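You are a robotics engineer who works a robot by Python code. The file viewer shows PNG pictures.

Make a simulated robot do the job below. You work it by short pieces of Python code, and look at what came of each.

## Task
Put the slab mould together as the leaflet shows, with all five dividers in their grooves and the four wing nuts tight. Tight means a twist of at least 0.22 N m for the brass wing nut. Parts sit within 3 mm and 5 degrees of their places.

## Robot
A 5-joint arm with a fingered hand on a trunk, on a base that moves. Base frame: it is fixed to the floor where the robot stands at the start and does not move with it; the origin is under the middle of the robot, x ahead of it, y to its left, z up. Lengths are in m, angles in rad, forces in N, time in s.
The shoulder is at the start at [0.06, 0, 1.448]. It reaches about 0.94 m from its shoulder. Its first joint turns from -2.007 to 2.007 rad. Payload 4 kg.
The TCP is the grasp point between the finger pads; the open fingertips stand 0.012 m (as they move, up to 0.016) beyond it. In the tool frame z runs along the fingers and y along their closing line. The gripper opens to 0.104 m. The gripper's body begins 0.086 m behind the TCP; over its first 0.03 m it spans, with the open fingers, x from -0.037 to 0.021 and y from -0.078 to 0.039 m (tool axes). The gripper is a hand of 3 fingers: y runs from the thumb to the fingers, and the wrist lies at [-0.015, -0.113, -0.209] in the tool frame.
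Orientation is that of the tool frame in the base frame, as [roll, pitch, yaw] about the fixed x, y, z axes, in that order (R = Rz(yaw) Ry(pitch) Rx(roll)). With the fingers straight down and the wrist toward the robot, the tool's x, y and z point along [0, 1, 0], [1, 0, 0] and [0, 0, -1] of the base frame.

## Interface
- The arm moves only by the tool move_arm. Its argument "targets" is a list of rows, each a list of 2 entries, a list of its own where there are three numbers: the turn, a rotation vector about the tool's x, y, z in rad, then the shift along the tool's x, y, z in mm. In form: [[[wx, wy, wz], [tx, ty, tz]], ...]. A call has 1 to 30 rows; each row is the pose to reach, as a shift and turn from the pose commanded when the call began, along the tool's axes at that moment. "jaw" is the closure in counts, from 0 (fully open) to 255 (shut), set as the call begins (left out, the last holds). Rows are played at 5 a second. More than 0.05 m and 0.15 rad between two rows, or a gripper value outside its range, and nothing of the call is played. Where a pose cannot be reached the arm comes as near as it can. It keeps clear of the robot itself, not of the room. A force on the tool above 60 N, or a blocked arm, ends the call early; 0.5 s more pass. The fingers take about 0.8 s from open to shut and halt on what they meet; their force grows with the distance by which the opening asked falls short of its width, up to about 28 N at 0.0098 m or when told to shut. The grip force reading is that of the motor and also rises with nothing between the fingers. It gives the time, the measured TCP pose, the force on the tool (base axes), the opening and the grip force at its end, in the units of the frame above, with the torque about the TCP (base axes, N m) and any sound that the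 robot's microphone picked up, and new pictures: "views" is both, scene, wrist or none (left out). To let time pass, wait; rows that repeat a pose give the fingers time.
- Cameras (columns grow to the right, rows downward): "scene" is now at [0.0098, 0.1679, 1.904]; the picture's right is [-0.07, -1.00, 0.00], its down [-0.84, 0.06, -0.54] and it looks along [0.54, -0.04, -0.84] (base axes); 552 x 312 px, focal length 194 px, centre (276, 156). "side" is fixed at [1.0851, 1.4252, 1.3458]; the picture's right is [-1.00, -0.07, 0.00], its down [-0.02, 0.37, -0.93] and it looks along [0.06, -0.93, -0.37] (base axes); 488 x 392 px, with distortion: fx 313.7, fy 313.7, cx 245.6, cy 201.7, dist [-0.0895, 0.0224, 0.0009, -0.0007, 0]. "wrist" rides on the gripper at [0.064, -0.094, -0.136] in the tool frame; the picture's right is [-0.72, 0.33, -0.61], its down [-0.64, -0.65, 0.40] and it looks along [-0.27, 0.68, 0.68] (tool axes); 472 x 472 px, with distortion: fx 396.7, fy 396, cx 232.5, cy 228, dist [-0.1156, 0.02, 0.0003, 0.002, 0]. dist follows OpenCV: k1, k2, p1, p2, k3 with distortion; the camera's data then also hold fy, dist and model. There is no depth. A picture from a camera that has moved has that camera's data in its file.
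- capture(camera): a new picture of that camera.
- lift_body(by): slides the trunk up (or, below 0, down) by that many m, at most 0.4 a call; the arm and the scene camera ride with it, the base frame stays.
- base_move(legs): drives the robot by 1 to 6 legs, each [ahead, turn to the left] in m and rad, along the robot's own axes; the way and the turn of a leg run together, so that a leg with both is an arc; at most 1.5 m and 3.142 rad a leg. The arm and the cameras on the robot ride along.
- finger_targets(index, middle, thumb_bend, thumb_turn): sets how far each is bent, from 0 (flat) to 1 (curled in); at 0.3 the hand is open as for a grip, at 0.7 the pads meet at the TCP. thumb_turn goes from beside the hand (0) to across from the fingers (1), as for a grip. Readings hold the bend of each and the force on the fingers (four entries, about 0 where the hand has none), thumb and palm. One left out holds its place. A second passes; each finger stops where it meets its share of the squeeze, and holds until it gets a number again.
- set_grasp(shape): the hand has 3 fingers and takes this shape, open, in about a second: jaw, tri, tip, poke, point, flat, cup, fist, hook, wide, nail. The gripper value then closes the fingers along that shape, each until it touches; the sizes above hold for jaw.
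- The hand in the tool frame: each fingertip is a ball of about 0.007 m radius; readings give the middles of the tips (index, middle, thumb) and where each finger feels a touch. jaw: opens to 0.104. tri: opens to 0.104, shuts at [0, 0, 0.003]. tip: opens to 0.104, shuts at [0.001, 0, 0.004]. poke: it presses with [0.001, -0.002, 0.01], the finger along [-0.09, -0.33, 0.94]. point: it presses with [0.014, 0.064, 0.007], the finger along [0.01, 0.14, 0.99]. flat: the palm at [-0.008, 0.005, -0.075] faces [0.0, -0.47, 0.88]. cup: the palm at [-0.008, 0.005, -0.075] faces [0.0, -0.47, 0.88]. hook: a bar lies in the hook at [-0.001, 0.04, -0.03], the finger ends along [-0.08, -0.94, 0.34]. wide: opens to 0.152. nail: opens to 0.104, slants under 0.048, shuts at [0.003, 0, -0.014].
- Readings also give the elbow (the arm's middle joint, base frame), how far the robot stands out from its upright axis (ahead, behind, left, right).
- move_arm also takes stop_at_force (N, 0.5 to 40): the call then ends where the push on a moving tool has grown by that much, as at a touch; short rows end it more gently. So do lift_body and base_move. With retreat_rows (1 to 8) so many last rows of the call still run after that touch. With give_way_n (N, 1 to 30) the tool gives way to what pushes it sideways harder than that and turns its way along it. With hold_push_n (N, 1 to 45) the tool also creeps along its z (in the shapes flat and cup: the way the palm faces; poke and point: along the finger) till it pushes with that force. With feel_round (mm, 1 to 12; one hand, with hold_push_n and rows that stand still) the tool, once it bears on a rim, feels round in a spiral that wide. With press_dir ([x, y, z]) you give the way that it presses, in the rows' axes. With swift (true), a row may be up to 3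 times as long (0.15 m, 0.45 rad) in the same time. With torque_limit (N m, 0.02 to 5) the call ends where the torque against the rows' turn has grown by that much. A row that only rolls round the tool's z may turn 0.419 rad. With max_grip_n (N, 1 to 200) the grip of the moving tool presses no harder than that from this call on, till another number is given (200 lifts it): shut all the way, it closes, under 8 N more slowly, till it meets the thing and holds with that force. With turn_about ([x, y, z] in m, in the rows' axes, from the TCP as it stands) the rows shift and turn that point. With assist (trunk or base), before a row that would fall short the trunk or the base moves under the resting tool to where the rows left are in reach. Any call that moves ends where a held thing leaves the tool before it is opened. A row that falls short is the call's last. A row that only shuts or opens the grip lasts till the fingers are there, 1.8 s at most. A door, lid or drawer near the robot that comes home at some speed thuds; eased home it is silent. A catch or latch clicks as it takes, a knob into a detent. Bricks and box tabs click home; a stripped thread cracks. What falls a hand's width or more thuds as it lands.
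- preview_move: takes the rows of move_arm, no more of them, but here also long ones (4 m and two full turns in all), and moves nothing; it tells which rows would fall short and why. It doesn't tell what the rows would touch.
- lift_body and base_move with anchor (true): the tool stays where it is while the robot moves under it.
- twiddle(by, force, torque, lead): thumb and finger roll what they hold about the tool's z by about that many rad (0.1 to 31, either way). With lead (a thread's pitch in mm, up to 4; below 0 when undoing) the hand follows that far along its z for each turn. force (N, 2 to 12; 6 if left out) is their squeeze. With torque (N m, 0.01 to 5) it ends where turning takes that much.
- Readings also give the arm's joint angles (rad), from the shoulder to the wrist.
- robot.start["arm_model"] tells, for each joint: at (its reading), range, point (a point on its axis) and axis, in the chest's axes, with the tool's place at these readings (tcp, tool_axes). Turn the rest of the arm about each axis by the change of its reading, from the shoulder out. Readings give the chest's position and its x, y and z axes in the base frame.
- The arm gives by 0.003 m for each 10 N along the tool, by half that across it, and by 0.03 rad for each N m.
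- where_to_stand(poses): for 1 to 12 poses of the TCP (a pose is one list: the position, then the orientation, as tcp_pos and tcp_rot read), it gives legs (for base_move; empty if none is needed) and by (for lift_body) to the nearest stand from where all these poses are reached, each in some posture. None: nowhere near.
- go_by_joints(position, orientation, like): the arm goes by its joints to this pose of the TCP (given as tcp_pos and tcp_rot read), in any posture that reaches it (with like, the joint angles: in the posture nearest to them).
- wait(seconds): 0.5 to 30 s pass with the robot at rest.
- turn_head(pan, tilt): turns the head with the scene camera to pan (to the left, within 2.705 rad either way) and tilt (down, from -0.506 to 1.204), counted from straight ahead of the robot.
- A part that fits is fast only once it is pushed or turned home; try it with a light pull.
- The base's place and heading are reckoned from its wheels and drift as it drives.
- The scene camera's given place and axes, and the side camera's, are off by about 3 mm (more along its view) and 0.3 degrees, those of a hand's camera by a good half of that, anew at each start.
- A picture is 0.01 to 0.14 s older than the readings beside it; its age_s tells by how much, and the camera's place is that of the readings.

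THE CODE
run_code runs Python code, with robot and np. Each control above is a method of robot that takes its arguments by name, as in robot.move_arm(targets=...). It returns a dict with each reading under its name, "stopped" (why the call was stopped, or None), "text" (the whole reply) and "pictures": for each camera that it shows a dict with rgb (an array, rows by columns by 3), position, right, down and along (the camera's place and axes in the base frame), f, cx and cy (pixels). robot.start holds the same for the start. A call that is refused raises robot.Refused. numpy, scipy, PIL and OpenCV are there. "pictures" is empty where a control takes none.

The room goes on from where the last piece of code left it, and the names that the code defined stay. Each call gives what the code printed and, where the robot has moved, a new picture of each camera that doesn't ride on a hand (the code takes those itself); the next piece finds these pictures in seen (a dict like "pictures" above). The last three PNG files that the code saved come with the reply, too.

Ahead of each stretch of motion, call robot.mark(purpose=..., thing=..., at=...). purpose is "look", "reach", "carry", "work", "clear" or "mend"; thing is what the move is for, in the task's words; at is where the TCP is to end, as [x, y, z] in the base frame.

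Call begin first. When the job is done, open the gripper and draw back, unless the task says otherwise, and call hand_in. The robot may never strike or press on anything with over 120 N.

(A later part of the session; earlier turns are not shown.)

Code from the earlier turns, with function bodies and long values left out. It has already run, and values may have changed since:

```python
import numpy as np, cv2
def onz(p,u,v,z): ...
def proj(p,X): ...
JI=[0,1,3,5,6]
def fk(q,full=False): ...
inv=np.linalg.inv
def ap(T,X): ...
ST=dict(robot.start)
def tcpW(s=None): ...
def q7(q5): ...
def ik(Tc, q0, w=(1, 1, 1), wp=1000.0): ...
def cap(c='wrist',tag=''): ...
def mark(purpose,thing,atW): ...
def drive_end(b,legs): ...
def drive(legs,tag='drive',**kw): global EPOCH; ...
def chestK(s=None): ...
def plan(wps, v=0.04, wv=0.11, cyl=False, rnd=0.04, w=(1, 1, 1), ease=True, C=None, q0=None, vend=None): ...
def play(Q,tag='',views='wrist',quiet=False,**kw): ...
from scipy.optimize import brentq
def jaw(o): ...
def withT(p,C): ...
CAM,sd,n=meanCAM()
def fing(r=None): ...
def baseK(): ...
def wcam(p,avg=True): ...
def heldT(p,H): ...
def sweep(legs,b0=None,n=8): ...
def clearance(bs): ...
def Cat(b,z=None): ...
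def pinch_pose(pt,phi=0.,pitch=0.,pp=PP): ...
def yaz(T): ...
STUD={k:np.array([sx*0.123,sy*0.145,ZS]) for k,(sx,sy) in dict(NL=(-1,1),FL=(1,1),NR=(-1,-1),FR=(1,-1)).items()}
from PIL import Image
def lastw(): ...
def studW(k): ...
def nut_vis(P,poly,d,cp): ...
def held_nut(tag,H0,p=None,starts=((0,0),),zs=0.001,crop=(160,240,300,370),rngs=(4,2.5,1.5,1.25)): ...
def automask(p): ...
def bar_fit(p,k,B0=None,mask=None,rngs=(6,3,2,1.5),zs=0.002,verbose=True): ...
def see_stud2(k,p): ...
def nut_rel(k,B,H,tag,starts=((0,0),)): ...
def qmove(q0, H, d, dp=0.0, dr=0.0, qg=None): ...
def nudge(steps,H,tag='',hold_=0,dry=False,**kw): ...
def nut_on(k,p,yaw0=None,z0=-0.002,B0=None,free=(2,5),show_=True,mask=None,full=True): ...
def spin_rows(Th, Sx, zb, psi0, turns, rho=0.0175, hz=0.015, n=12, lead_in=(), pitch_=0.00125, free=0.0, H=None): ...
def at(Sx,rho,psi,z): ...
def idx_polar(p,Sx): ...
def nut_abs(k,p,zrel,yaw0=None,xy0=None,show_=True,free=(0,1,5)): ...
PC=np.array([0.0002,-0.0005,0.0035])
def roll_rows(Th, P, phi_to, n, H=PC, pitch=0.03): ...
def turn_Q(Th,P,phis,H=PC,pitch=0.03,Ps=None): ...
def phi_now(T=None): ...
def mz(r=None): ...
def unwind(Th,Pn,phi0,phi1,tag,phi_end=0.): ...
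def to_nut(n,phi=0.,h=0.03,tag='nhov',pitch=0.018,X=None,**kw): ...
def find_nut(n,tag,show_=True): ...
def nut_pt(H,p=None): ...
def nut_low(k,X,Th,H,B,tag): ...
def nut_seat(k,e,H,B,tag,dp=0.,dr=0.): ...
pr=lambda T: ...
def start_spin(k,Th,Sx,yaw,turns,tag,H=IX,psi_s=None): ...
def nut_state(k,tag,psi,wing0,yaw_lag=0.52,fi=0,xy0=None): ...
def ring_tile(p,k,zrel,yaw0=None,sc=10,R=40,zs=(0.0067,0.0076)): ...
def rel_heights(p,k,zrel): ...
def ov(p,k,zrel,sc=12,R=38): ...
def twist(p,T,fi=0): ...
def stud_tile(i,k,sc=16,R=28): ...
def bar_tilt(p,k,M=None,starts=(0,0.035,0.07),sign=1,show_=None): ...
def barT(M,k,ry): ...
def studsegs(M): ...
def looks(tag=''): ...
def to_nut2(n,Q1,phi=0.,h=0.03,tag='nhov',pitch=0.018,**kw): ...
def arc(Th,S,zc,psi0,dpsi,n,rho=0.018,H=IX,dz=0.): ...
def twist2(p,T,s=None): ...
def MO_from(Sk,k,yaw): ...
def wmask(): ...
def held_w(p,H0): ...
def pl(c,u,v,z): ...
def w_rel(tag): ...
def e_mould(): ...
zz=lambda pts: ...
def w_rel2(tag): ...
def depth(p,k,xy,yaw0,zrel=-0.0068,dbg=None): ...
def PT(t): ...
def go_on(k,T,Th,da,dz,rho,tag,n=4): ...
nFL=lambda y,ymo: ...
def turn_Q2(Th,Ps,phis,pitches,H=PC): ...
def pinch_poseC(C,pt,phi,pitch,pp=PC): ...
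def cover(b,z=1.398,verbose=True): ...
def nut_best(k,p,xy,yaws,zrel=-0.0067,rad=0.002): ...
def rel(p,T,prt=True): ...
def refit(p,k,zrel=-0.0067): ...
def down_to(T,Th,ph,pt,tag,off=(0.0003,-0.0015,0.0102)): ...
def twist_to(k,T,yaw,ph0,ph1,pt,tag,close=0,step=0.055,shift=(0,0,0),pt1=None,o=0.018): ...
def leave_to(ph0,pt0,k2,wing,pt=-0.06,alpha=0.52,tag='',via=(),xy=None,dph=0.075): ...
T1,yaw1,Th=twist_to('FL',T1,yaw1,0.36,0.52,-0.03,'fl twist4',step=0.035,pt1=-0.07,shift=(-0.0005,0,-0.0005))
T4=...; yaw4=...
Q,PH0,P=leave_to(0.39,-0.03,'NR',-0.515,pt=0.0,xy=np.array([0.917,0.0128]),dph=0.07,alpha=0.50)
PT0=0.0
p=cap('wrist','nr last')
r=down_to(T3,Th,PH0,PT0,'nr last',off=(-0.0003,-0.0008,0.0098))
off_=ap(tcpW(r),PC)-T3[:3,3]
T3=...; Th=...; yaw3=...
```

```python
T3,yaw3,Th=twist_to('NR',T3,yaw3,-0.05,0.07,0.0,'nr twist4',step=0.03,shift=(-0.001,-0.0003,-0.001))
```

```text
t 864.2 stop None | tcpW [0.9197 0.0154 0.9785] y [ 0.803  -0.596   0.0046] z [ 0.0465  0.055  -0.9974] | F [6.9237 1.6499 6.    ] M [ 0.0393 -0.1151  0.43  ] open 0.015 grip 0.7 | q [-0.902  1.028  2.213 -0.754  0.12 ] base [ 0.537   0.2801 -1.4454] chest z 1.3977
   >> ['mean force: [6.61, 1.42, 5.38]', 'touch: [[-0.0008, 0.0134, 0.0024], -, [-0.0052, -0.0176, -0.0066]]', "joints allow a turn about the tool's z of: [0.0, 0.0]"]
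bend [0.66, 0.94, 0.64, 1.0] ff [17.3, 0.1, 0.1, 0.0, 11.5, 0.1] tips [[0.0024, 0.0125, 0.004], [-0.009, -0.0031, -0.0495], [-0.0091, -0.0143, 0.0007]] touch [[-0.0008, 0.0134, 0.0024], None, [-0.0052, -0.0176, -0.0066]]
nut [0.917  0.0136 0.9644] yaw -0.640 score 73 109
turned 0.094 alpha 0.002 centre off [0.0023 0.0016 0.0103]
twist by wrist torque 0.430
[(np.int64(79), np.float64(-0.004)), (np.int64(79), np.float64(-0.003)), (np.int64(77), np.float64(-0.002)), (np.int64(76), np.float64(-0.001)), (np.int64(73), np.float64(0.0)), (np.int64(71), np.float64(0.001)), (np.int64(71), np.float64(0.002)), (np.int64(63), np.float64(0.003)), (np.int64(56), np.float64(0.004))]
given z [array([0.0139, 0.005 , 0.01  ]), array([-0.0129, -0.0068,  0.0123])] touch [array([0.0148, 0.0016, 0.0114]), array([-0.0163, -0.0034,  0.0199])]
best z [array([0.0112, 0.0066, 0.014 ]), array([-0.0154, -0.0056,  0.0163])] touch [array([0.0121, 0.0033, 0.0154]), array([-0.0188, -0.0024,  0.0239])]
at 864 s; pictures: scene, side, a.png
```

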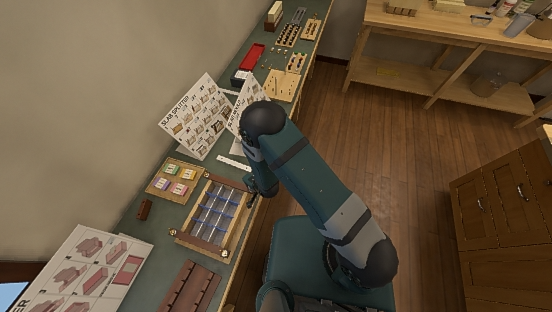

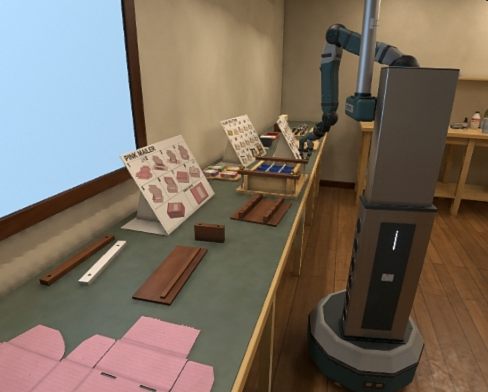

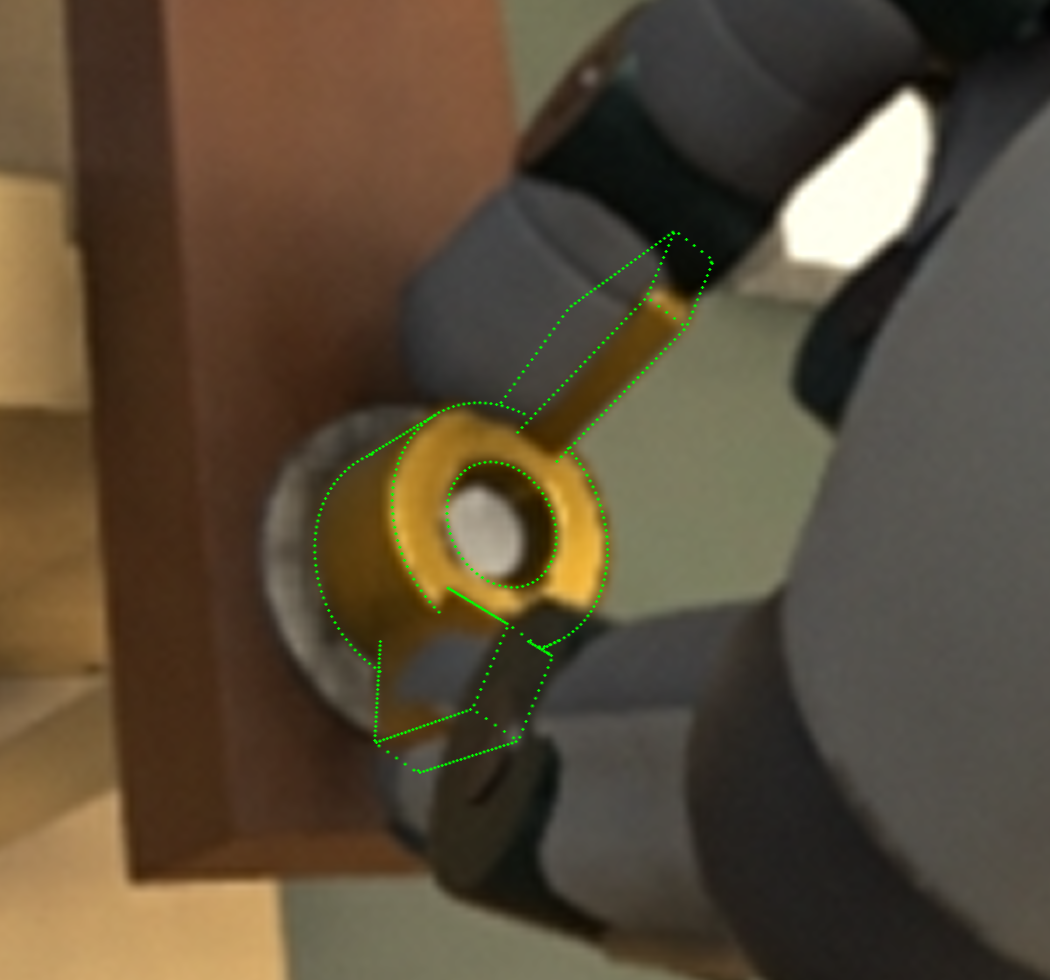

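```python
T3,yaw3,Th=twist_to('NR',T3,yaw3,0.07,0.19,0.0,'nr twist5',step=0.03,shift=(-0.0008,0.0003,0))
```

```text
t 865.4 stop None | tcpW [0.9178 0.0136 0.9773] y [ 0.6948 -0.7192  0.0025] z [ 0.1354  0.1274 -0.9826] | F [9.5606 5.9367 5.4   ] M [-0.1216  0.061   0.52  ] open 0.0146 grip 0.9 | q [-0.887  1.044  2.227 -0.799  0.305] base [ 0.537   0.2801 -1.4454] chest z 1.3988
   >> ['mean force: [10.58, 4.26, 6.35]', 'touch: [[-0.0001, 0.0208, -0.0081], -, [-0.0042, -0.0153, -0.0002]]', "joints allow a turn about the tool's z of: [0.0, 0.0]"]
bend [0.65, 0.94, 0.64, 1.0] ff [19.9, 0.1, 0.1, 0.0, 8.3, 0.0] tips [[0.0027, 0.0141, 0.0042], [-0.0085, -0.0047, -0.0477], [-0.0078, -0.0127, -0.0001]] touch [[-0.0001, 0.0208, -0.0081], None, [-0.0042, -0.0153, -0.0002]]
nut [0.9171 0.0134 0.9644] yaw -0.778 score 65 96
turned 0.138 alpha -0.025 centre off [0.0014 0.0016 0.0099]
twist by wrist torque 0.520
[(np.int64(66), np.float64(-0.004)), (np.int64(68), np.float64(-0.003)), (np.int64(63), np.float64(-0.002)), (np.int64(58), np.float64(-0.001)), (np.int64(63), np.float64(0.0)), (np.int64(61), np.float64(0.001)), (np.int64(63), np.float64(0.002)), (np.int64(55), np.float64(0.003)), (np.int64(55), np.float64(0.004))]
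given z [array([0.0145, 0.0043, 0.0097]), array([-0.0126, -0.0061,  0.0119])] touch [array([ 0.0211, -0.0009,  0.0213]), array([-0.0151, -0.0025,  0.0126])]
best z [array([0.0126, 0.0052, 0.0127]), array([-0.0143, -0.0057,  0.0149])] touch [array([0.0192, 0.0001, 0.0243]), array([-0.0169, -0.0022,  0.0156])]
at 865 s; pictures: scene, side, a.png
```

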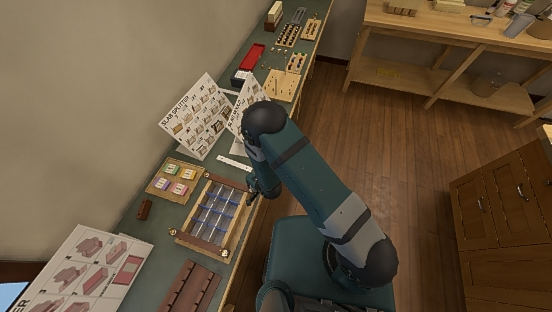

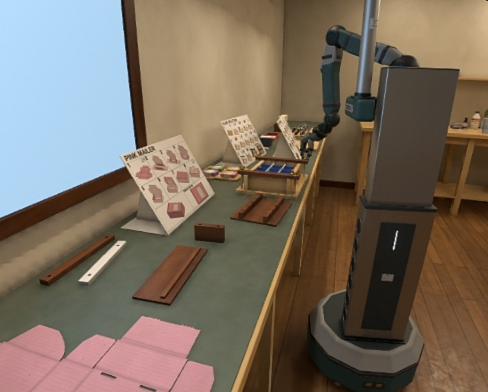

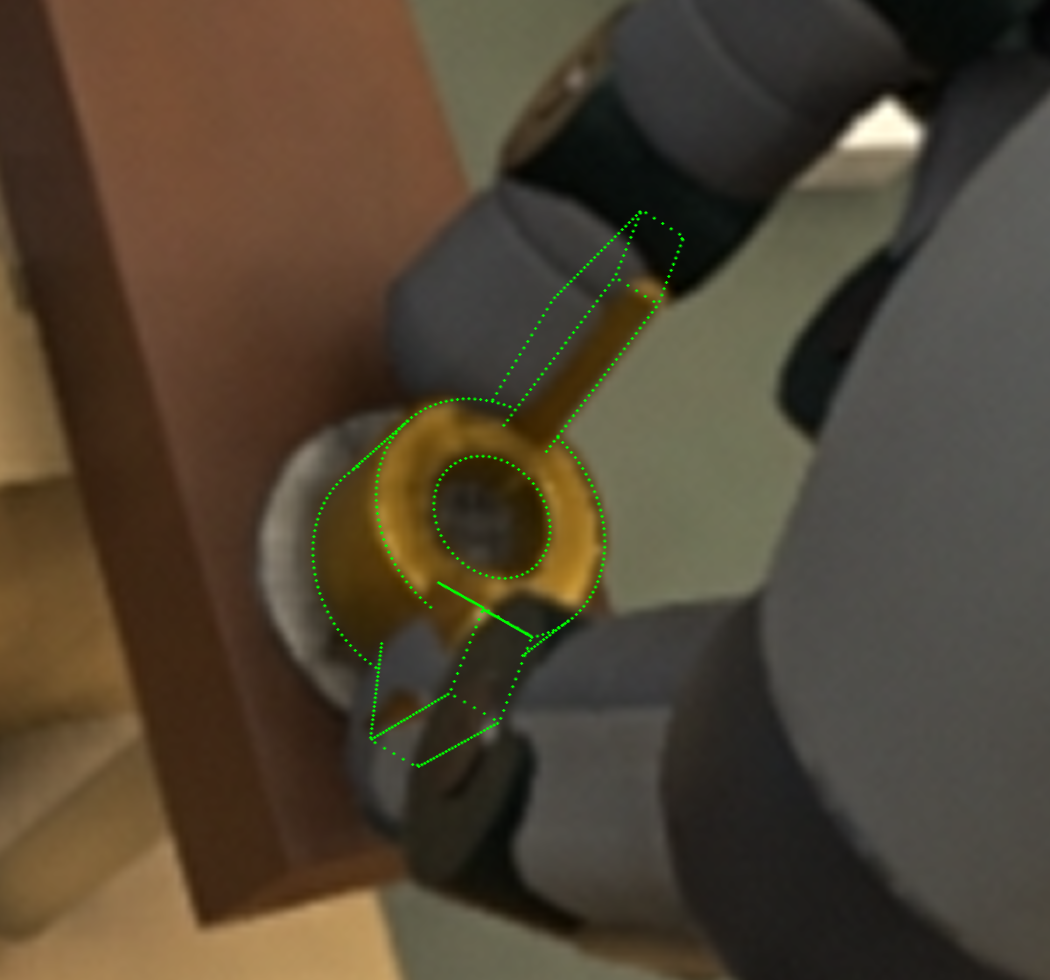

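```python
ymo=-0.069+0.0216;MO=MO_from(T3[:3,3],'NR',ymo);print({k:studW(k)[:2].round(4).tolist() for k in STUD},T1[:2,3],T4[:2,3])
b0=baseK();W_={'FR':-1.432+0.03+0.0216}
for legs in ([[-0.25,0]],[[-0.27,-0.2]],[[-0.28,-0.35]],[[-0.30,-0.45]]):
    bE=drive_end(b0,legs);print(legs,bE.round(3),'clear %.3f'%clearance(sweep(legs)));C=Cat(bE);P=np.r_[studW('FR')[:2],0.975]
    for ph,pt in((0.15,0.0),(0.25,0.0),(0.55,-0.08),(0.65,-0.12),(0.75,-0.15)):
        T=pinch_poseC(C,P,ph,pt);qq,e,er=ik(inv(C)@T,q7([-1.0,1.3,1.2,-0.1,0.3]));print('    ',ph,pt,'alpha %.2f'%(yaz(T)-W_['FR']),qq[JI].round(2),'e %.4f'%e)
```

```text
{'NL': [0.9308, 0.303], 'FL': [1.1766, 0.2914], 'NR': [0.9171, 0.0134], 'FR': [1.1628, 0.0017]} [1.1784 0.286 ] [0.9335 0.301 ]
[[-0.25, 0]] [ 0.505  0.527 -1.447] clear 0.091
     0.15 0.0 alpha 0.53 [-0.8   1.79  0.21  0.37  0.25] e 0.0000
     0.25 0.0 alpha 0.41 [-0.79  1.8   0.21  0.39  0.41] e 0.0000
     0.55 -0.08 alpha 0.06 [-0.78  1.65  0.54  0.19  0.86] e 0.0000
     0.65 -0.12 alpha -0.04 [-0.78  1.62  0.63  0.09  1.01] e 0.0000
     0.75 -0.15 alpha -0.11 [-0.78  1.61  0.71 -0.02  1.13] e 0.0000
[[-0.27, -0.2]] [ 0.529  0.548 -1.647] clear 0.052
     0.15 0.0 alpha 0.50 [-0.97  1.8   0.21  0.35  0.26] e 0.0000
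     0.25 0.0 alpha 0.38 [-0.96  1.8   0.21  0.36  0.41] e 0.0000
     0.55 -0.08 alpha 0.03 [-0.95  1.67  0.49  0.22  0.86] e 0.0000
     0.65 -0.12 alpha -0.07 [-0.95  1.64  0.6   0.11  1.01] e 0.0000
     0.75 -0.15 alpha -0.14 [-0.95  1.62  0.69 -0.    1.13] e 0.0000
[[-0.28, -0.35]] [ 0.55   0.557 -1.797] clear 0.057
     0.15 0.0 alpha 0.48 [-1.1   1.79  0.21  0.38  0.25] e 0.0000
     0.25 0.0 alpha 0.36 [-1.09  1.79  0.21  0.39  0.41] e 0.0000
     0.55 -0.08 alpha 0.01 [-1.08  1.65  0.55  0.19  0.86] e 0.0000
     0.65 -0.12 alpha -0.09 [-1.08  1.62  0.64  0.09  1.01] e 0.0000
     0.75 -0.15 alpha -0.16 [-1.08  1.6   0.72 -0.02  1.13] e 0.0000
[[-0.3, -0.45]] [ 0.566  0.575 -1.897] clear 0.058
     0.15 0.0 alpha 0.46 [-1.17  1.8   0.21  0.34  0.26] e 0.0000
     0.25 0.0 alpha 0.33 [-1.16  1.8   0.21  0.35  0.41] e 0.0000
     0.55 -0.08 alpha -0.02 [-1.15  1.69  0.47  0.23  0.86] e 0.0000
     0.65 -0.12 alpha -0.11 [-1.15  1.65  0.58  0.12  1.01] e 0.0000
     0.75 -0.15 alpha -0.19 [-1.15  1.63  0.67  0.01  1.13] e 0.0000
at 865 s; pictures: none, as the robot has not moved
```

```python
legs=[[-0.2,-0.5]];bE=drive_end(b0,legs);print(bE.round(3),'clear %.3f'%clearance(sweep(legs)));CE=Cat(bE);P=np.r_[studW('FR')[:2],0.975]
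for ph,pt in((0.2,0.02),(0.55,-0.08),(0.68,-0.14)):
    T=pinch_poseC(CE,P,ph,pt);qq,e,er=ik(inv(CE)@T,q7([-1.3,1.3,1.2,-0.1,0.3]));print('    ',ph,pt,'alpha %.2f'%(yaz(T)-W_['FR']),qq[JI].round(2),'e %.4f'%e)
Pp=P+[-0.035,0.025,0.075];Tp=pinch_poseC(CE,Pp,0.2,0.02);qp,e,er=ik(inv(CE)@Tp,q7([-1.3,1.3,1.2,-0.1,0.3]));assert e<1e-4
q0=np.array(ST['joint angles']);Tq=chestK()@fk(q0);Pq=ap(Tq,PC)
Qa=turn_Q2(Tq,[Pq+[0,0,z] for z in(0,0.001,0.004,0.013,0.028)],[0.19,0.12,0.05,0.0,0.0],[0]*5)[1:]
Qb=plan([pinch_pose(Pq+[0.04,0.03,0.07],0.04,0.0,PC),qp],v=0.045,q0=Qa[-1],rnd=0.05);Q=Qa+Qb[1:];C=chestK()
print(len(Q),[(C@fk(q))[:3,3].round(2).tolist() for q in Q[::3]],[(Cat(b)@fk(qp))[:3,3].round(2).tolist() for b in [b0]+list(sweep(legs,n=3))])
assert clearance(sweep(legs))>0.05
mark('reach','wing nut',Pp)
r=play(Q,'nr done',views=None,jaw=jaw(0.04));fing(r);assert not r['stopped']
r=drive(legs,'fr stand')
p=cap('wrist','fr stand');Image.fromarray(cv2.resize(p['rgb'],None,fx=2,fy=2,interpolation=cv2.INTER_CUBIC)).save('b.png');print(proj(wcam(p),np.r_[studW('FR')[:2],0.974])[0]*2)
```

```text
[ 0.561  0.475 -1.947] clear 0.090
     0.2 0.02 alpha 0.50 [-1.32  1.46  0.87  0.11  0.32] e 0.0000
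     0.55 -0.08 alpha 0.09 [-1.31  1.44  1.01 -0.07  0.86] e 0.0000
     0.68 -0.14 alpha -0.04 [-1.3   1.44  1.06 -0.16  1.06] e 0.0000
16 [[0.92, 0.01, 0.98], [0.92, 0.01, 0.99], [0.95, 0.04, 1.04], [1.06, 0.08, 1.05], [1.18, 0.13, 1.05], [1.25, 0.16, 1.05]] [[1.25, 0.16, 1.05], [1.22, 0.11, 1.05], [1.17, 0.06, 1.05], [1.13, 0.03, 1.05]]
t 869.2 stop None | tcpW [1.2475 0.1492 1.0527] y [ 0.9253 -0.3789  0.0172] z [ 0.0917  0.1793 -0.9795] | F [-0.2788  0.4607  0.3   ] M [0.0099 0.0016 0.    ] open 0.0395 grip 0.0 | q [-1.312  1.154  1.297  0.002  0.321] base [ 0.537   0.2801 -1.4454] chest z 1.398
   >> ["joints allow a turn about the tool's z of: [0.0, 0.0]"]
bend [0.53, 0.93, 0.55, 1.0] ff [0.0, 0.0, 0.0, 0.0, 0.1, 0.1] tips [[-0.0005, 0.0275, 0.0043], [-0.0087, -0.0035, -0.0466], [-0.0001, -0.0285, 0.0031]] touch None
t 871.4 stop None | tcpW [1.1217 0.0195 1.0539] y [ 0.6303 -0.7761  0.0172] z [ 0.1672  0.114  -0.9793] | F [-0.5124 -1.8076 -0.1   ] M [-0.0181 -0.0131  0.02  ] open 0.0395 grip 0.1 | q [-1.311  1.152  1.299  0.     0.321] base [ 0.5596  0.4749 -1.9464] chest z 1.3997
[325.2956 574.0873]
at 871 s; pictures: scene, side, b.png
```

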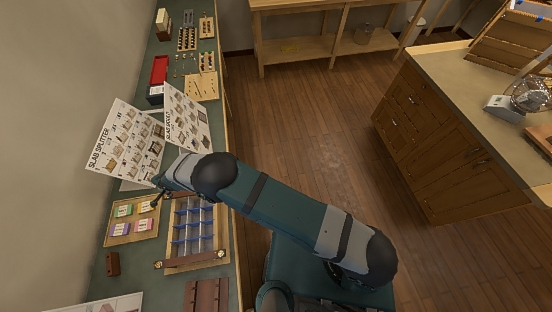

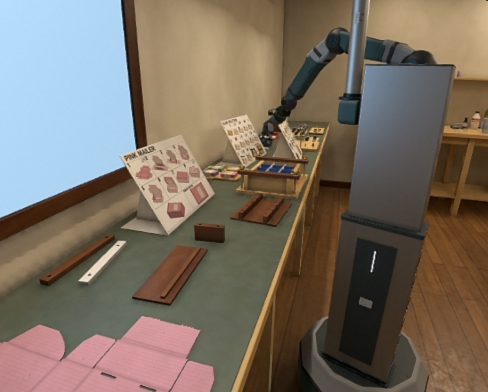

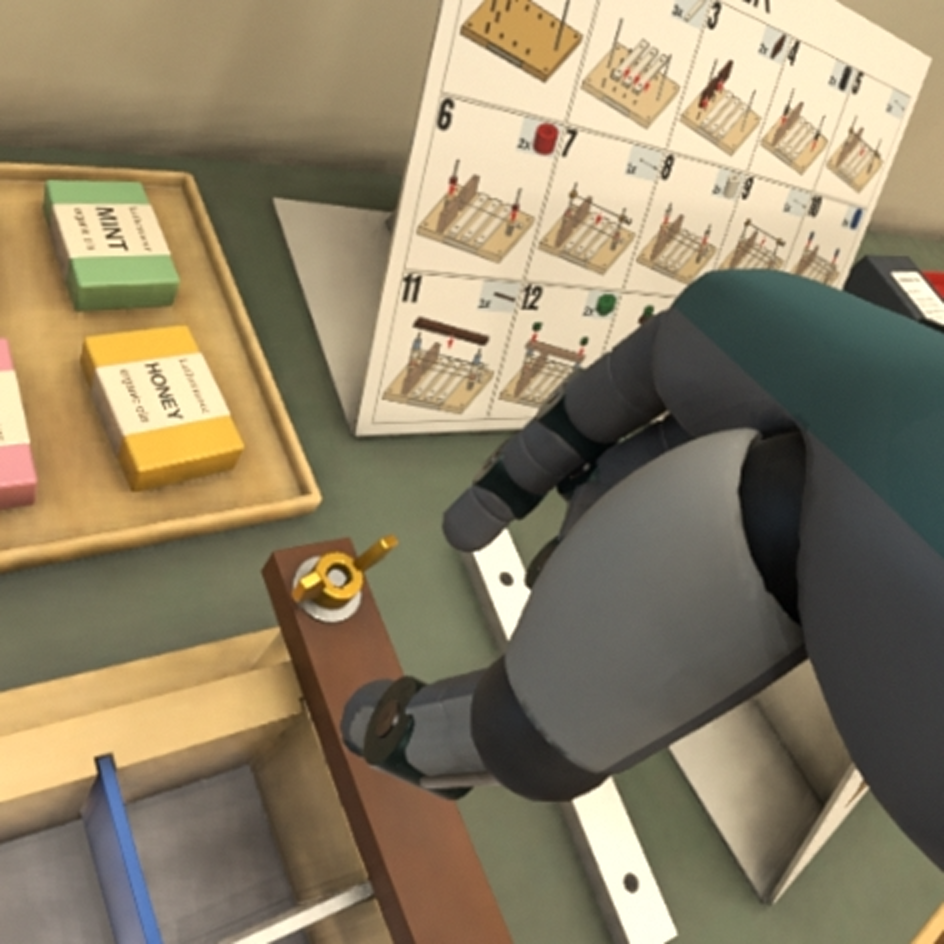

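```python
X=onz(wcam(p),338/2,576/2,0.974);T2,yaw2=nut_best('FR',p,X[:2],(-1.3,-1.43),rad=0.002)
PT0=0.02;P=T2[:3,3]+[0,0,0.037];PH0=brentq(lambda f:yaz(pinch_pose(P,f,PT0,PC))-yaw2-0.50,-0.75,0.6);print(PH0)
Q=plan([pinch_pose(P,PH0,PT0,PC)],v=0.03)
r=play(Q+[Q[-1]],'fr last',views=None)
p=cap('wrist','fr last');Th=heldT(p,np.eye(4));T2,yaw2=nut_best('FR',p,T2[:2,3],(yaw2,),rad=0.002);print('centre off',ap(Th,PC)-T2[:3,3],'alpha',yaz(Th)-yaw2);Tb=rel(p,T2)
```

```text
nut [ 1.1615 -0.0025  0.9644] yaw -1.390 score 129 152
0.20847108156126531
t 873.3 stop None | tcpW [ 1.1605 -0.0021  1.0027] y [ 0.6311 -0.7754  0.0211] z [ 0.174  0.115 -0.978] | F [-0.3612  0.3458 -0.2   ] M [-0.028  -0.0148 -0.03  ] open 0.0395 grip 0.0 | q [-1.319  1.398  0.934  0.117  0.328] base [ 0.5596  0.4749 -1.9474] chest z 1.3997
   >> ["joints allow a turn about the tool's z of: [0.0, 0.0]"]
nut [ 1.1616 -0.0007  0.9644] yaw -1.390 score 111 151
centre off [-0.0007 -0.0002  0.0355] alpha 0.5015657873654342
[(np.int64(101), np.float64(-0.004)), (np.int64(106), np.float64(-0.003)), (np.int64(106), np.float64(-0.002)), (np.int64(108), np.float64(-0.001)), (np.int64(111), np.float64(0.0)), (np.int64(104), np.float64(0.001)), (np.int64(95), np.float64(0.002)), (np.int64(90), np.float64(0.003)), (np.int64(85), np.float64(0.004))]
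given z [array([0.0248, 0.0123, 0.0351]), array([-0.0244, -0.0145,  0.0352])] touch [None, None]
best z [array([0.0248, 0.0123, 0.0351]), array([-0.0244, -0.0145,  0.0352])] touch [None, None]
at 873 s; pictures: scene, side, a.png
```

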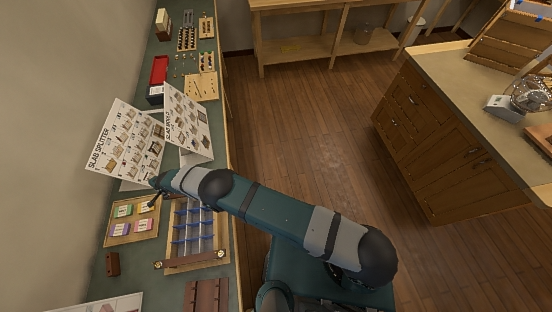

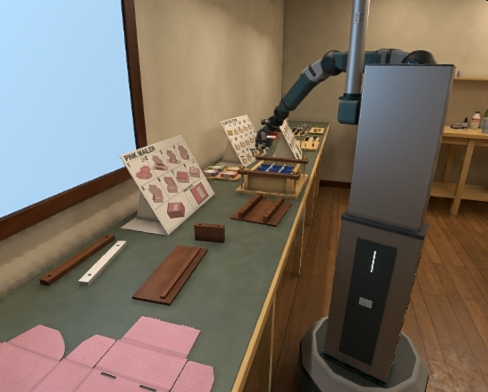

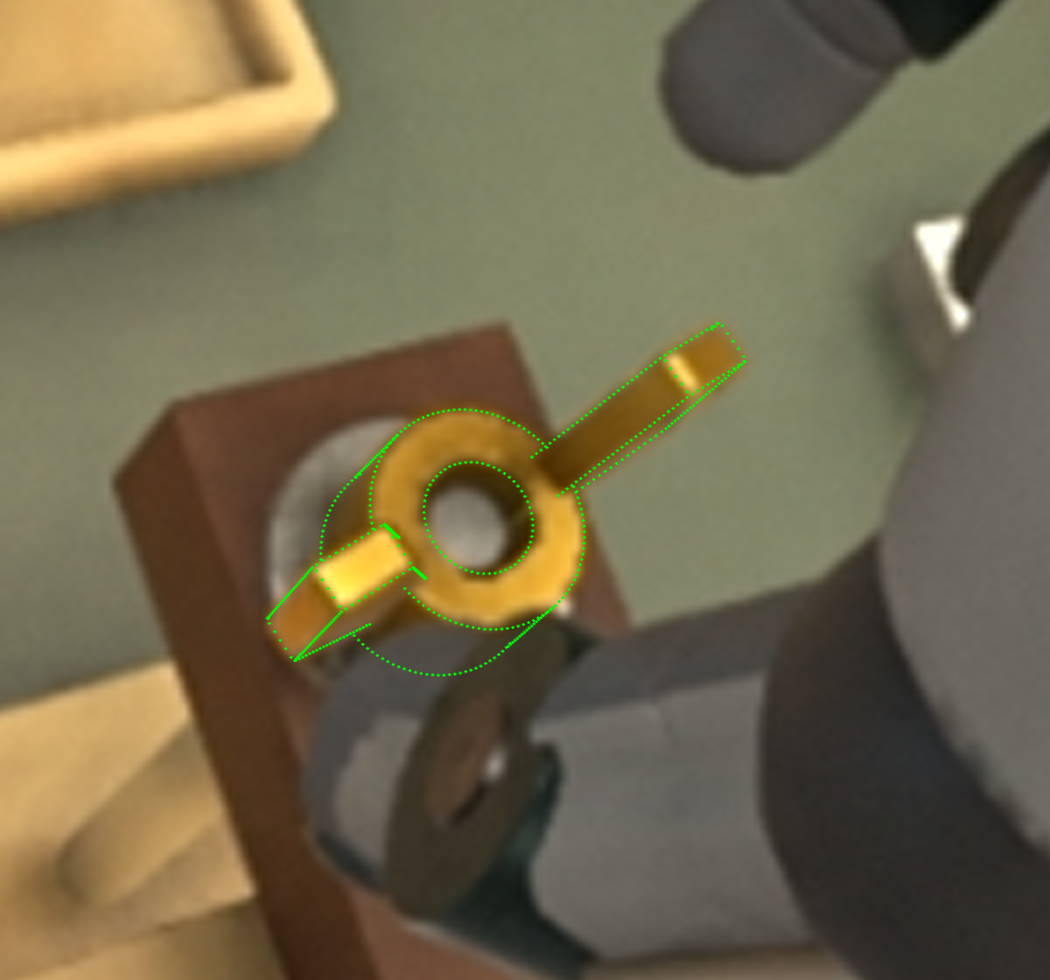

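```python
r=down_to(T2,Th,PH0,PT0,'fr last',off=(-0.0002,0.0008,0.0096))
off_=ap(tcpW(r),PC)-T2[:3,3]
assert not r['stopped'] and np.hypot(*(off_[:2]-[-0.0003,0.0008]))<0.0028 and max(r['finger forces'])<3
T2,yaw2,Th=twist_to('FR',T2,yaw2,PH0,0.55,PT0,'fr twist11',close=2,o=0.0175,step=0.05,pt1=-0.05,shift=(np.array([-0.0003,0.001,0.009])-off_)*0.6)
```

```text
>> ["joints allow a turn about the tool's z of: [0.0, 0.0]"]
centre off [0.0017 0.0008 0.0103] touch None [0.0, 0.0, 0.1, 0.0, 0.1, 0.1] None
t 877.5 stop None | tcpW [ 1.1612 -0.0026  0.9827] y [ 0.297  -0.9538 -0.045 ] z [ 0.484   0.191  -0.8539] | F [-0.0218 -3.551  10.    ] M [-0.1016  0.1859  0.34  ] open 0.0153 grip 0.5 | q [-1.306  1.433  1.019 -0.093  0.826] base [ 0.5596  0.4748 -1.9464] chest z 1.3979
   >> ['mean force: [-1.87, -3.15, 9.35]', 'touch: [[0.0015, 0.0182, -0.0027], -, [-0.0077, -0.0084, 0.0067]]', "joints allow a turn about the tool's z of: [0.0, 0.0]"]
bend [0.65, 0.94, 0.64, 1.0] ff [12.2, 0.1, 0.0, 0.1, 20.4, 0.0] tips [[0.0011, 0.0127, 0.004], [-0.0095, -0.0039, -0.0495], [-0.0092, -0.0065, -0.0015]] touch [[0.0015, 0.0182, -0.0027], None, [-0.0077, -0.0084, 0.0067]]
nut [ 1.1619 -0.0019  0.9644] yaw -1.411 score 59 87
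turned 0.021 alpha 0.142 centre off [0.0009 0.0003 0.0161]
twist by wrist torque 0.342
[(np.int64(49), np.float64(-0.004)), (np.int64(47), np.float64(-0.003)), (np.int64(49), np.float64(-0.002)), (np.int64(55), np.float64(-0.001)), (np.int64(58), np.float64(0.0)), (np.int64(55), np.float64(0.001)), (np.int64(52), np.float64(0.002)), (np.int64(51), np.float64(0.003)), (np.int64(49), np.float64(0.004))]
given z [array([0.0128, 0.0038, 0.0156]), array([-0.0046, -0.0105,  0.0157])] touch [array([0.0189, 0.0015, 0.0213]), array([-0.0075, -0.0053,  0.0096])]
best z [array([0.0128, 0.0038, 0.0156]), array([-0.0046, -0.0105,  0.0157])] touch [array([0.0189, 0.0015, 0.0213]), array([-0.0075, -0.0053,  0.0096])]
at 878 s; pictures: scene, side, a.png
```

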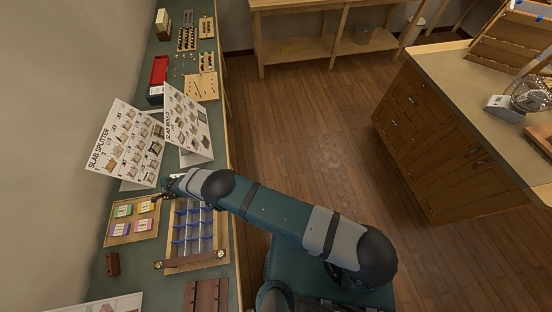

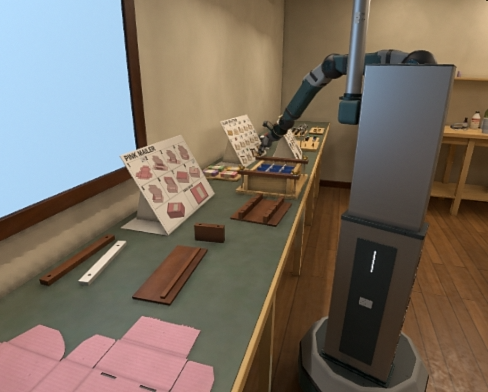

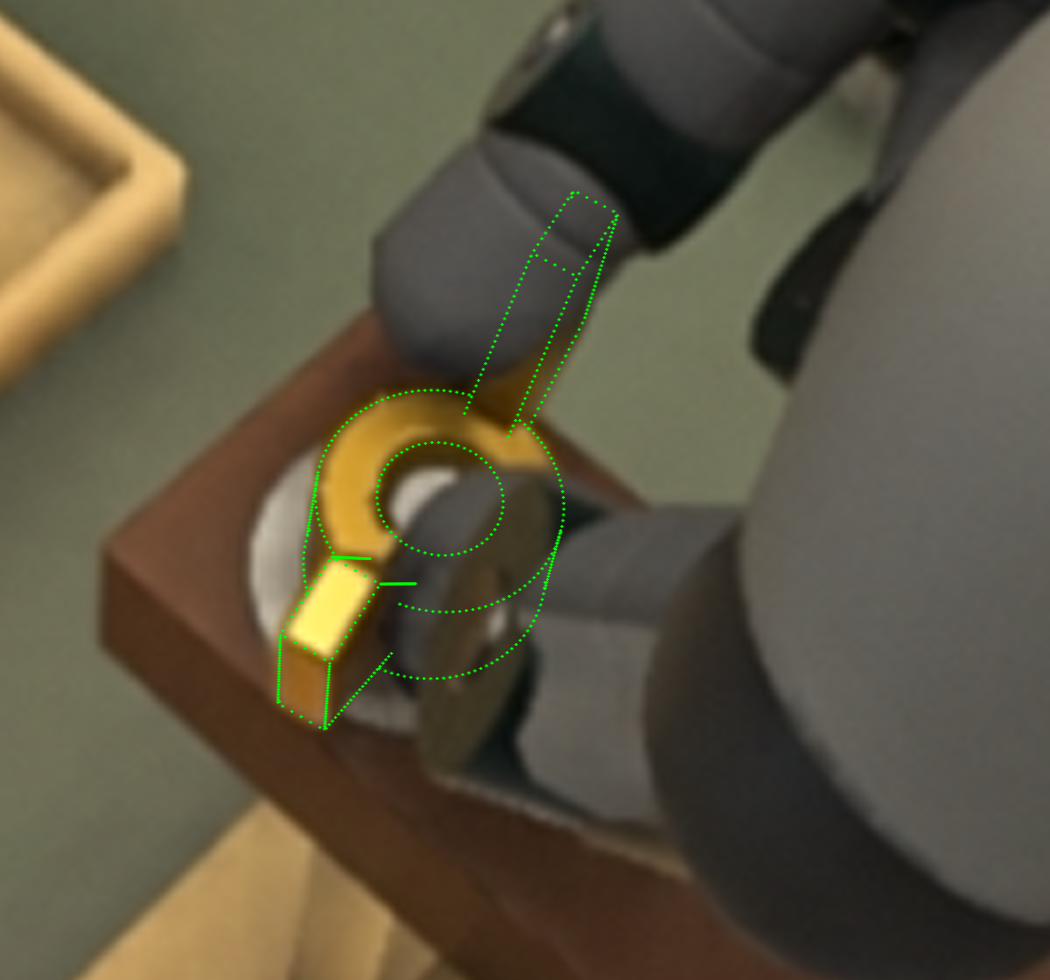

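```python
T2,yaw2,Th=twist_to('FR',T2,yaw2,0.55,0.58,-0.05,'fr twist12',step=0.0076,pt1=-0.24,shift=(0,0.001,-0.002))
```

```text
t 878.8 stop None | tcpW [ 1.1628 -0.0032  0.9837] y [ 0.1401 -0.9653 -0.2206] z [ 0.5185  0.2613 -0.8142] | F [ 3.6748 -5.0691 14.1   ] M [-0.2925  0.1139  0.46  ] open 0.0152 grip 0.3 | q [-1.302  1.449  0.937  0.084  1.04 ] base [ 0.5595  0.4748 -1.9474] chest z 1.398
   >> ['mean force: [2.14, -6.15, 13.87]', 'touch: [[0.0021, 0.0177, -0.0059], -, [-0.0085, -0.01, 0.0087]]', "joints allow a turn about the tool's z of: [0.0, 0.0]"]
bend [0.68, 0.94, 0.64, 1.0] ff [20.3, 0.0, 0.1, 0.0, 13.3, 0.1] tips [[0.0016, 0.0117, 0.0028], [-0.0095, -0.0039, -0.0495], [-0.0089, -0.0084, -0.0002]] touch [[0.0021, 0.0177, -0.0059], None, [-0.0085, -0.01, 0.0087]]
nut [ 1.1626 -0.0015  0.9644] yaw -1.550 score 58 76
turned 0.140 alpha 0.122 centre off [ 0.0019 -0.0013  0.0158]
twist by wrist torque 0.469
[(np.int64(49), np.float64(-0.004)), (np.int64(54), np.float64(-0.003)), (np.int64(54), np.float64(-0.002)), (np.int64(54), np.float64(-0.001)), (np.int64(56), np.float64(0.0)), (np.int64(50), np.float64(0.001)), (np.int64(50), np.float64(0.002)), (np.int64(53), np.float64(0.003)), (np.int64(53), np.float64(0.004))]
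given z [array([0.0133, 0.0041, 0.0144]), array([-0.0056, -0.0087,  0.0156])] touch [array([0.0213, 0.0007, 0.0204]), array([-0.0093, -0.0039,  0.0089])]
best z [array([0.0133, 0.0041, 0.0144]), array([-0.0056, -0.0087,  0.0156])] touch [array([0.0213, 0.0007, 0.0204]), array([-0.0093, -0.0039,  0.0089])]
at 879 s; pictures: scene, side, a.png
```

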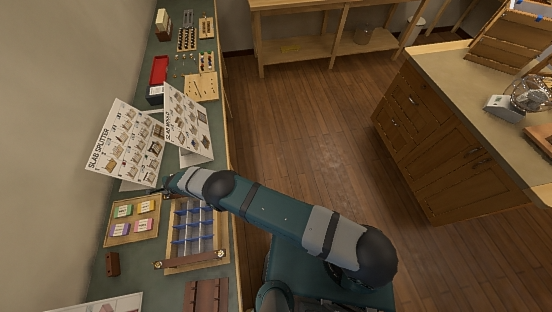

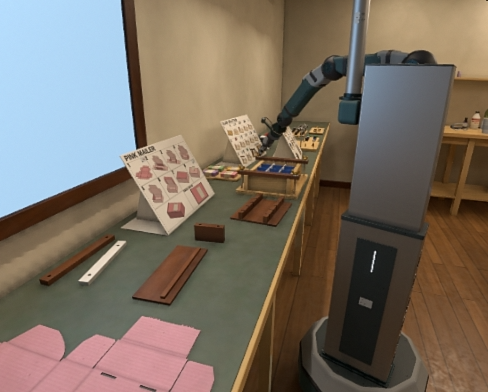

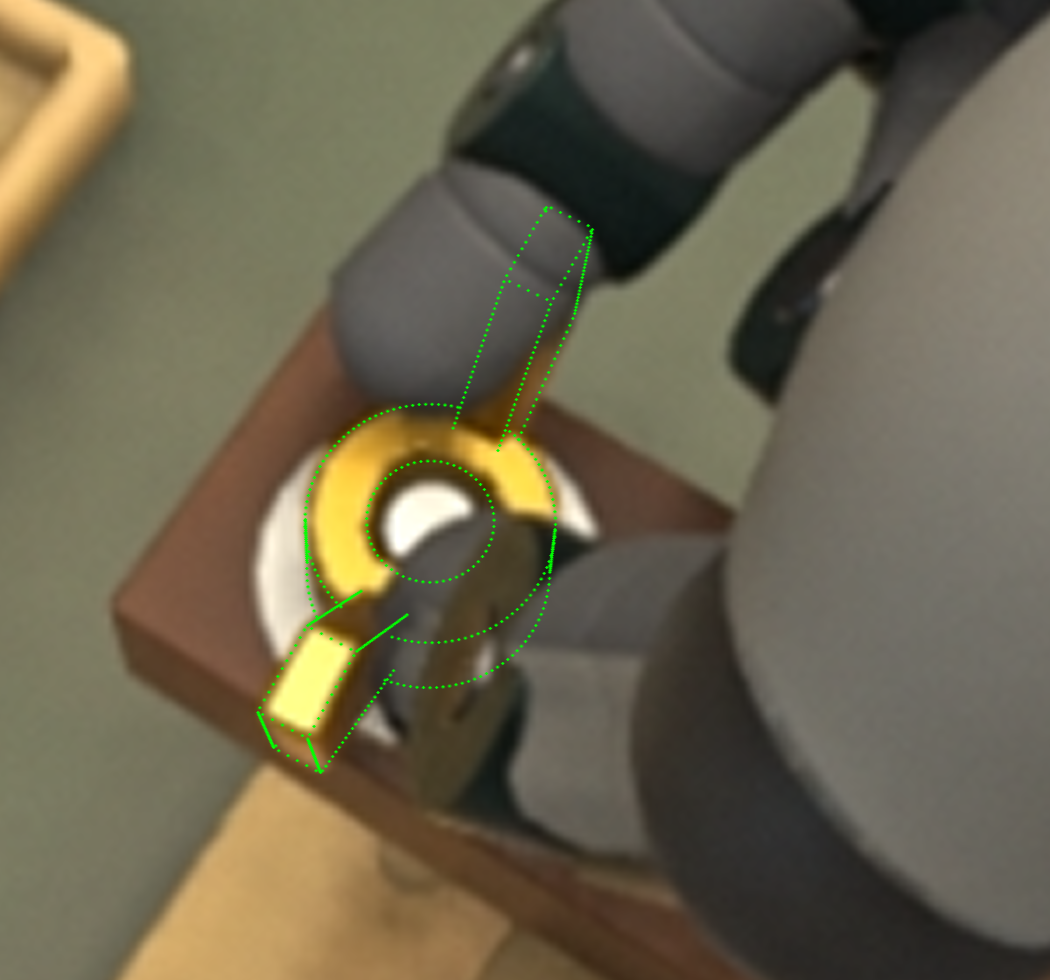

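```python
MO=MO_from(T2[:3,3],'FR',ymo)
g=np.array([[x,y,0.09] for x in np.linspace(-0.135,0.135,7) for y in np.linspace(-0.16,0.16,7)]);gW=ap(MO,g)
hm=automask(lastw());print(hm.shape,hm.mean())
c0=wcam(lastw());res=[]
for u in (0.76,0.82,0.86):
  for v in (-0.02,0.05,0.12,0.2,0.28,0.36):
    for z in (1.15,1.22,1.28):
      for ph in (-0.3,0,0.3):
        try:
            T=pinch_pose(np.array([u,v,z]),ph,0.0,PC);q,e,er=ik(inv(chestK())@T,q7([-1.0,0.8,2.0,-0.6,0]))
        except Exception: continue
        if e>1e-4 or np.linalg.norm(er)>1e-3: continue
        c=withT(c0,T@CAM);uv=proj(c,gW);ok=(uv>2).all(1)&(uv<469).all(1)&((gW-c['position'])@np.array(c['along'])>0.05)
        ii=np.clip(uv.astype(int),0,471);ok&=~hm[ii[:,1],ii[:,0]];res.append((ok.mean(),u,v,z,ph))
res.sort(reverse=True);print(np.array(res[:12]).round(2))
```

```text
(472, 472) 0.3086352700373456
[[ 0.88  0.86  0.2   1.22 -0.3 ]
 [ 0.82  0.86  0.2   1.28 -0.3 ]
 [ 0.82  0.86  0.2   1.15 -0.3 ]
 [ 0.71  0.86  0.2   1.22  0.  ]
 [ 0.71  0.86  0.2   1.15  0.  ]
 [ 0.69  0.86  0.2   1.28  0.  ]
 [ 0.61  0.86  0.12  1.15 -0.3 ]
 [ 0.61  0.82  0.12  1.15 -0.3 ]
 [ 0.59  0.86  0.12  1.22 -0.3 ]
 [ 0.57  0.86  0.12  1.15  0.  ]
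 [ 0.55  0.82  0.12  1.22 -0.3 ]
 [ 0.53  0.82  0.12  1.28 -0.3 ]]
at 879 s; pictures: none, as the robot has not moved
```

```python
q0=np.array(ST['joint angles']);Tq=chestK()@fk(q0);Pq=ap(Tq,PC)
Qa=turn_Q2(Tq,[Pq+[0,0,z] for z in(0,0.004,0.010,0.021,0.038)],[0.58,0.53,0.48,0.43,0.38],[-0.24,-0.19,-0.15,-0.11,-0.08])[1:]
Pe=np.array([0.85,0.21,1.22]);Te=pinch_pose(Pe,-0.25,0.0,PC)
Qb=plan([pinch_pose(Pq+[-0.035,0.025,0.10],0.25,-0.04,PC),Te],v=0.046,wv=0.13,q0=Qa[-1],rnd=0.06);Q=Qa+Qb[1:];print(len(Q))
mark('clear','wing nut',Te[:3,3])
r=play(Q+[Q[-1]],'end',views=None,jaw=0);fing(r)
p=cap('wrist','end');Image.fromarray(cv2.resize(p['rgb'],None,fx=2.5,fy=2.5,interpolation=cv2.INTER_CUBIC)).save('a.png')
ps=cap('side','end');pc=cap('scene','end')
Image.fromarray(np.hstack([cv2.resize(ps['rgb'][130:214,222:322],None,fx=9,fy=9,interpolation=cv2.INTER_CUBIC),cv2.resize(pc['rgb'][165:291,130:256],None,fx=6,fy=6,interpolation=cv2.INTER_CUBIC)])).save('b.png')
```

```text
20
t 882.9 stop None | tcpW [0.853  0.2099 1.2124] y [ 0.9587 -0.2818 -0.0386] z [-0.0985 -0.2017 -0.9745] | F [-0.0814  0.4933 -0.1   ] M [-0.0131  0.0181  0.01  ] open 0.1043 grip 0.0 | q [-1.358  0.141  2.56  -0.202 -0.38 ] base [ 0.5595  0.4748 -1.9474] chest z 1.3981
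   >> ['out of reach, approached as far as the arm can: row 19 (row 19: joint 3 at its end (1 is at the shoulder); short by 0.008 m and 0.017 rad)', "joints allow a turn about the tool's z of: [0.0, 0.0]"]
bend [0.3, 0.93, 0.3, 0.97] ff [0.0, 0.0, 0.0, 0.2, 0.1, 0.0] tips [[0.0, 0.0594, 0.0019], [-0.0092, -0.0041, -0.047], [0.0005, -0.0609, 0.0018]] touch None
at 883 s; pictures: scene, side, a.png, b.png
```

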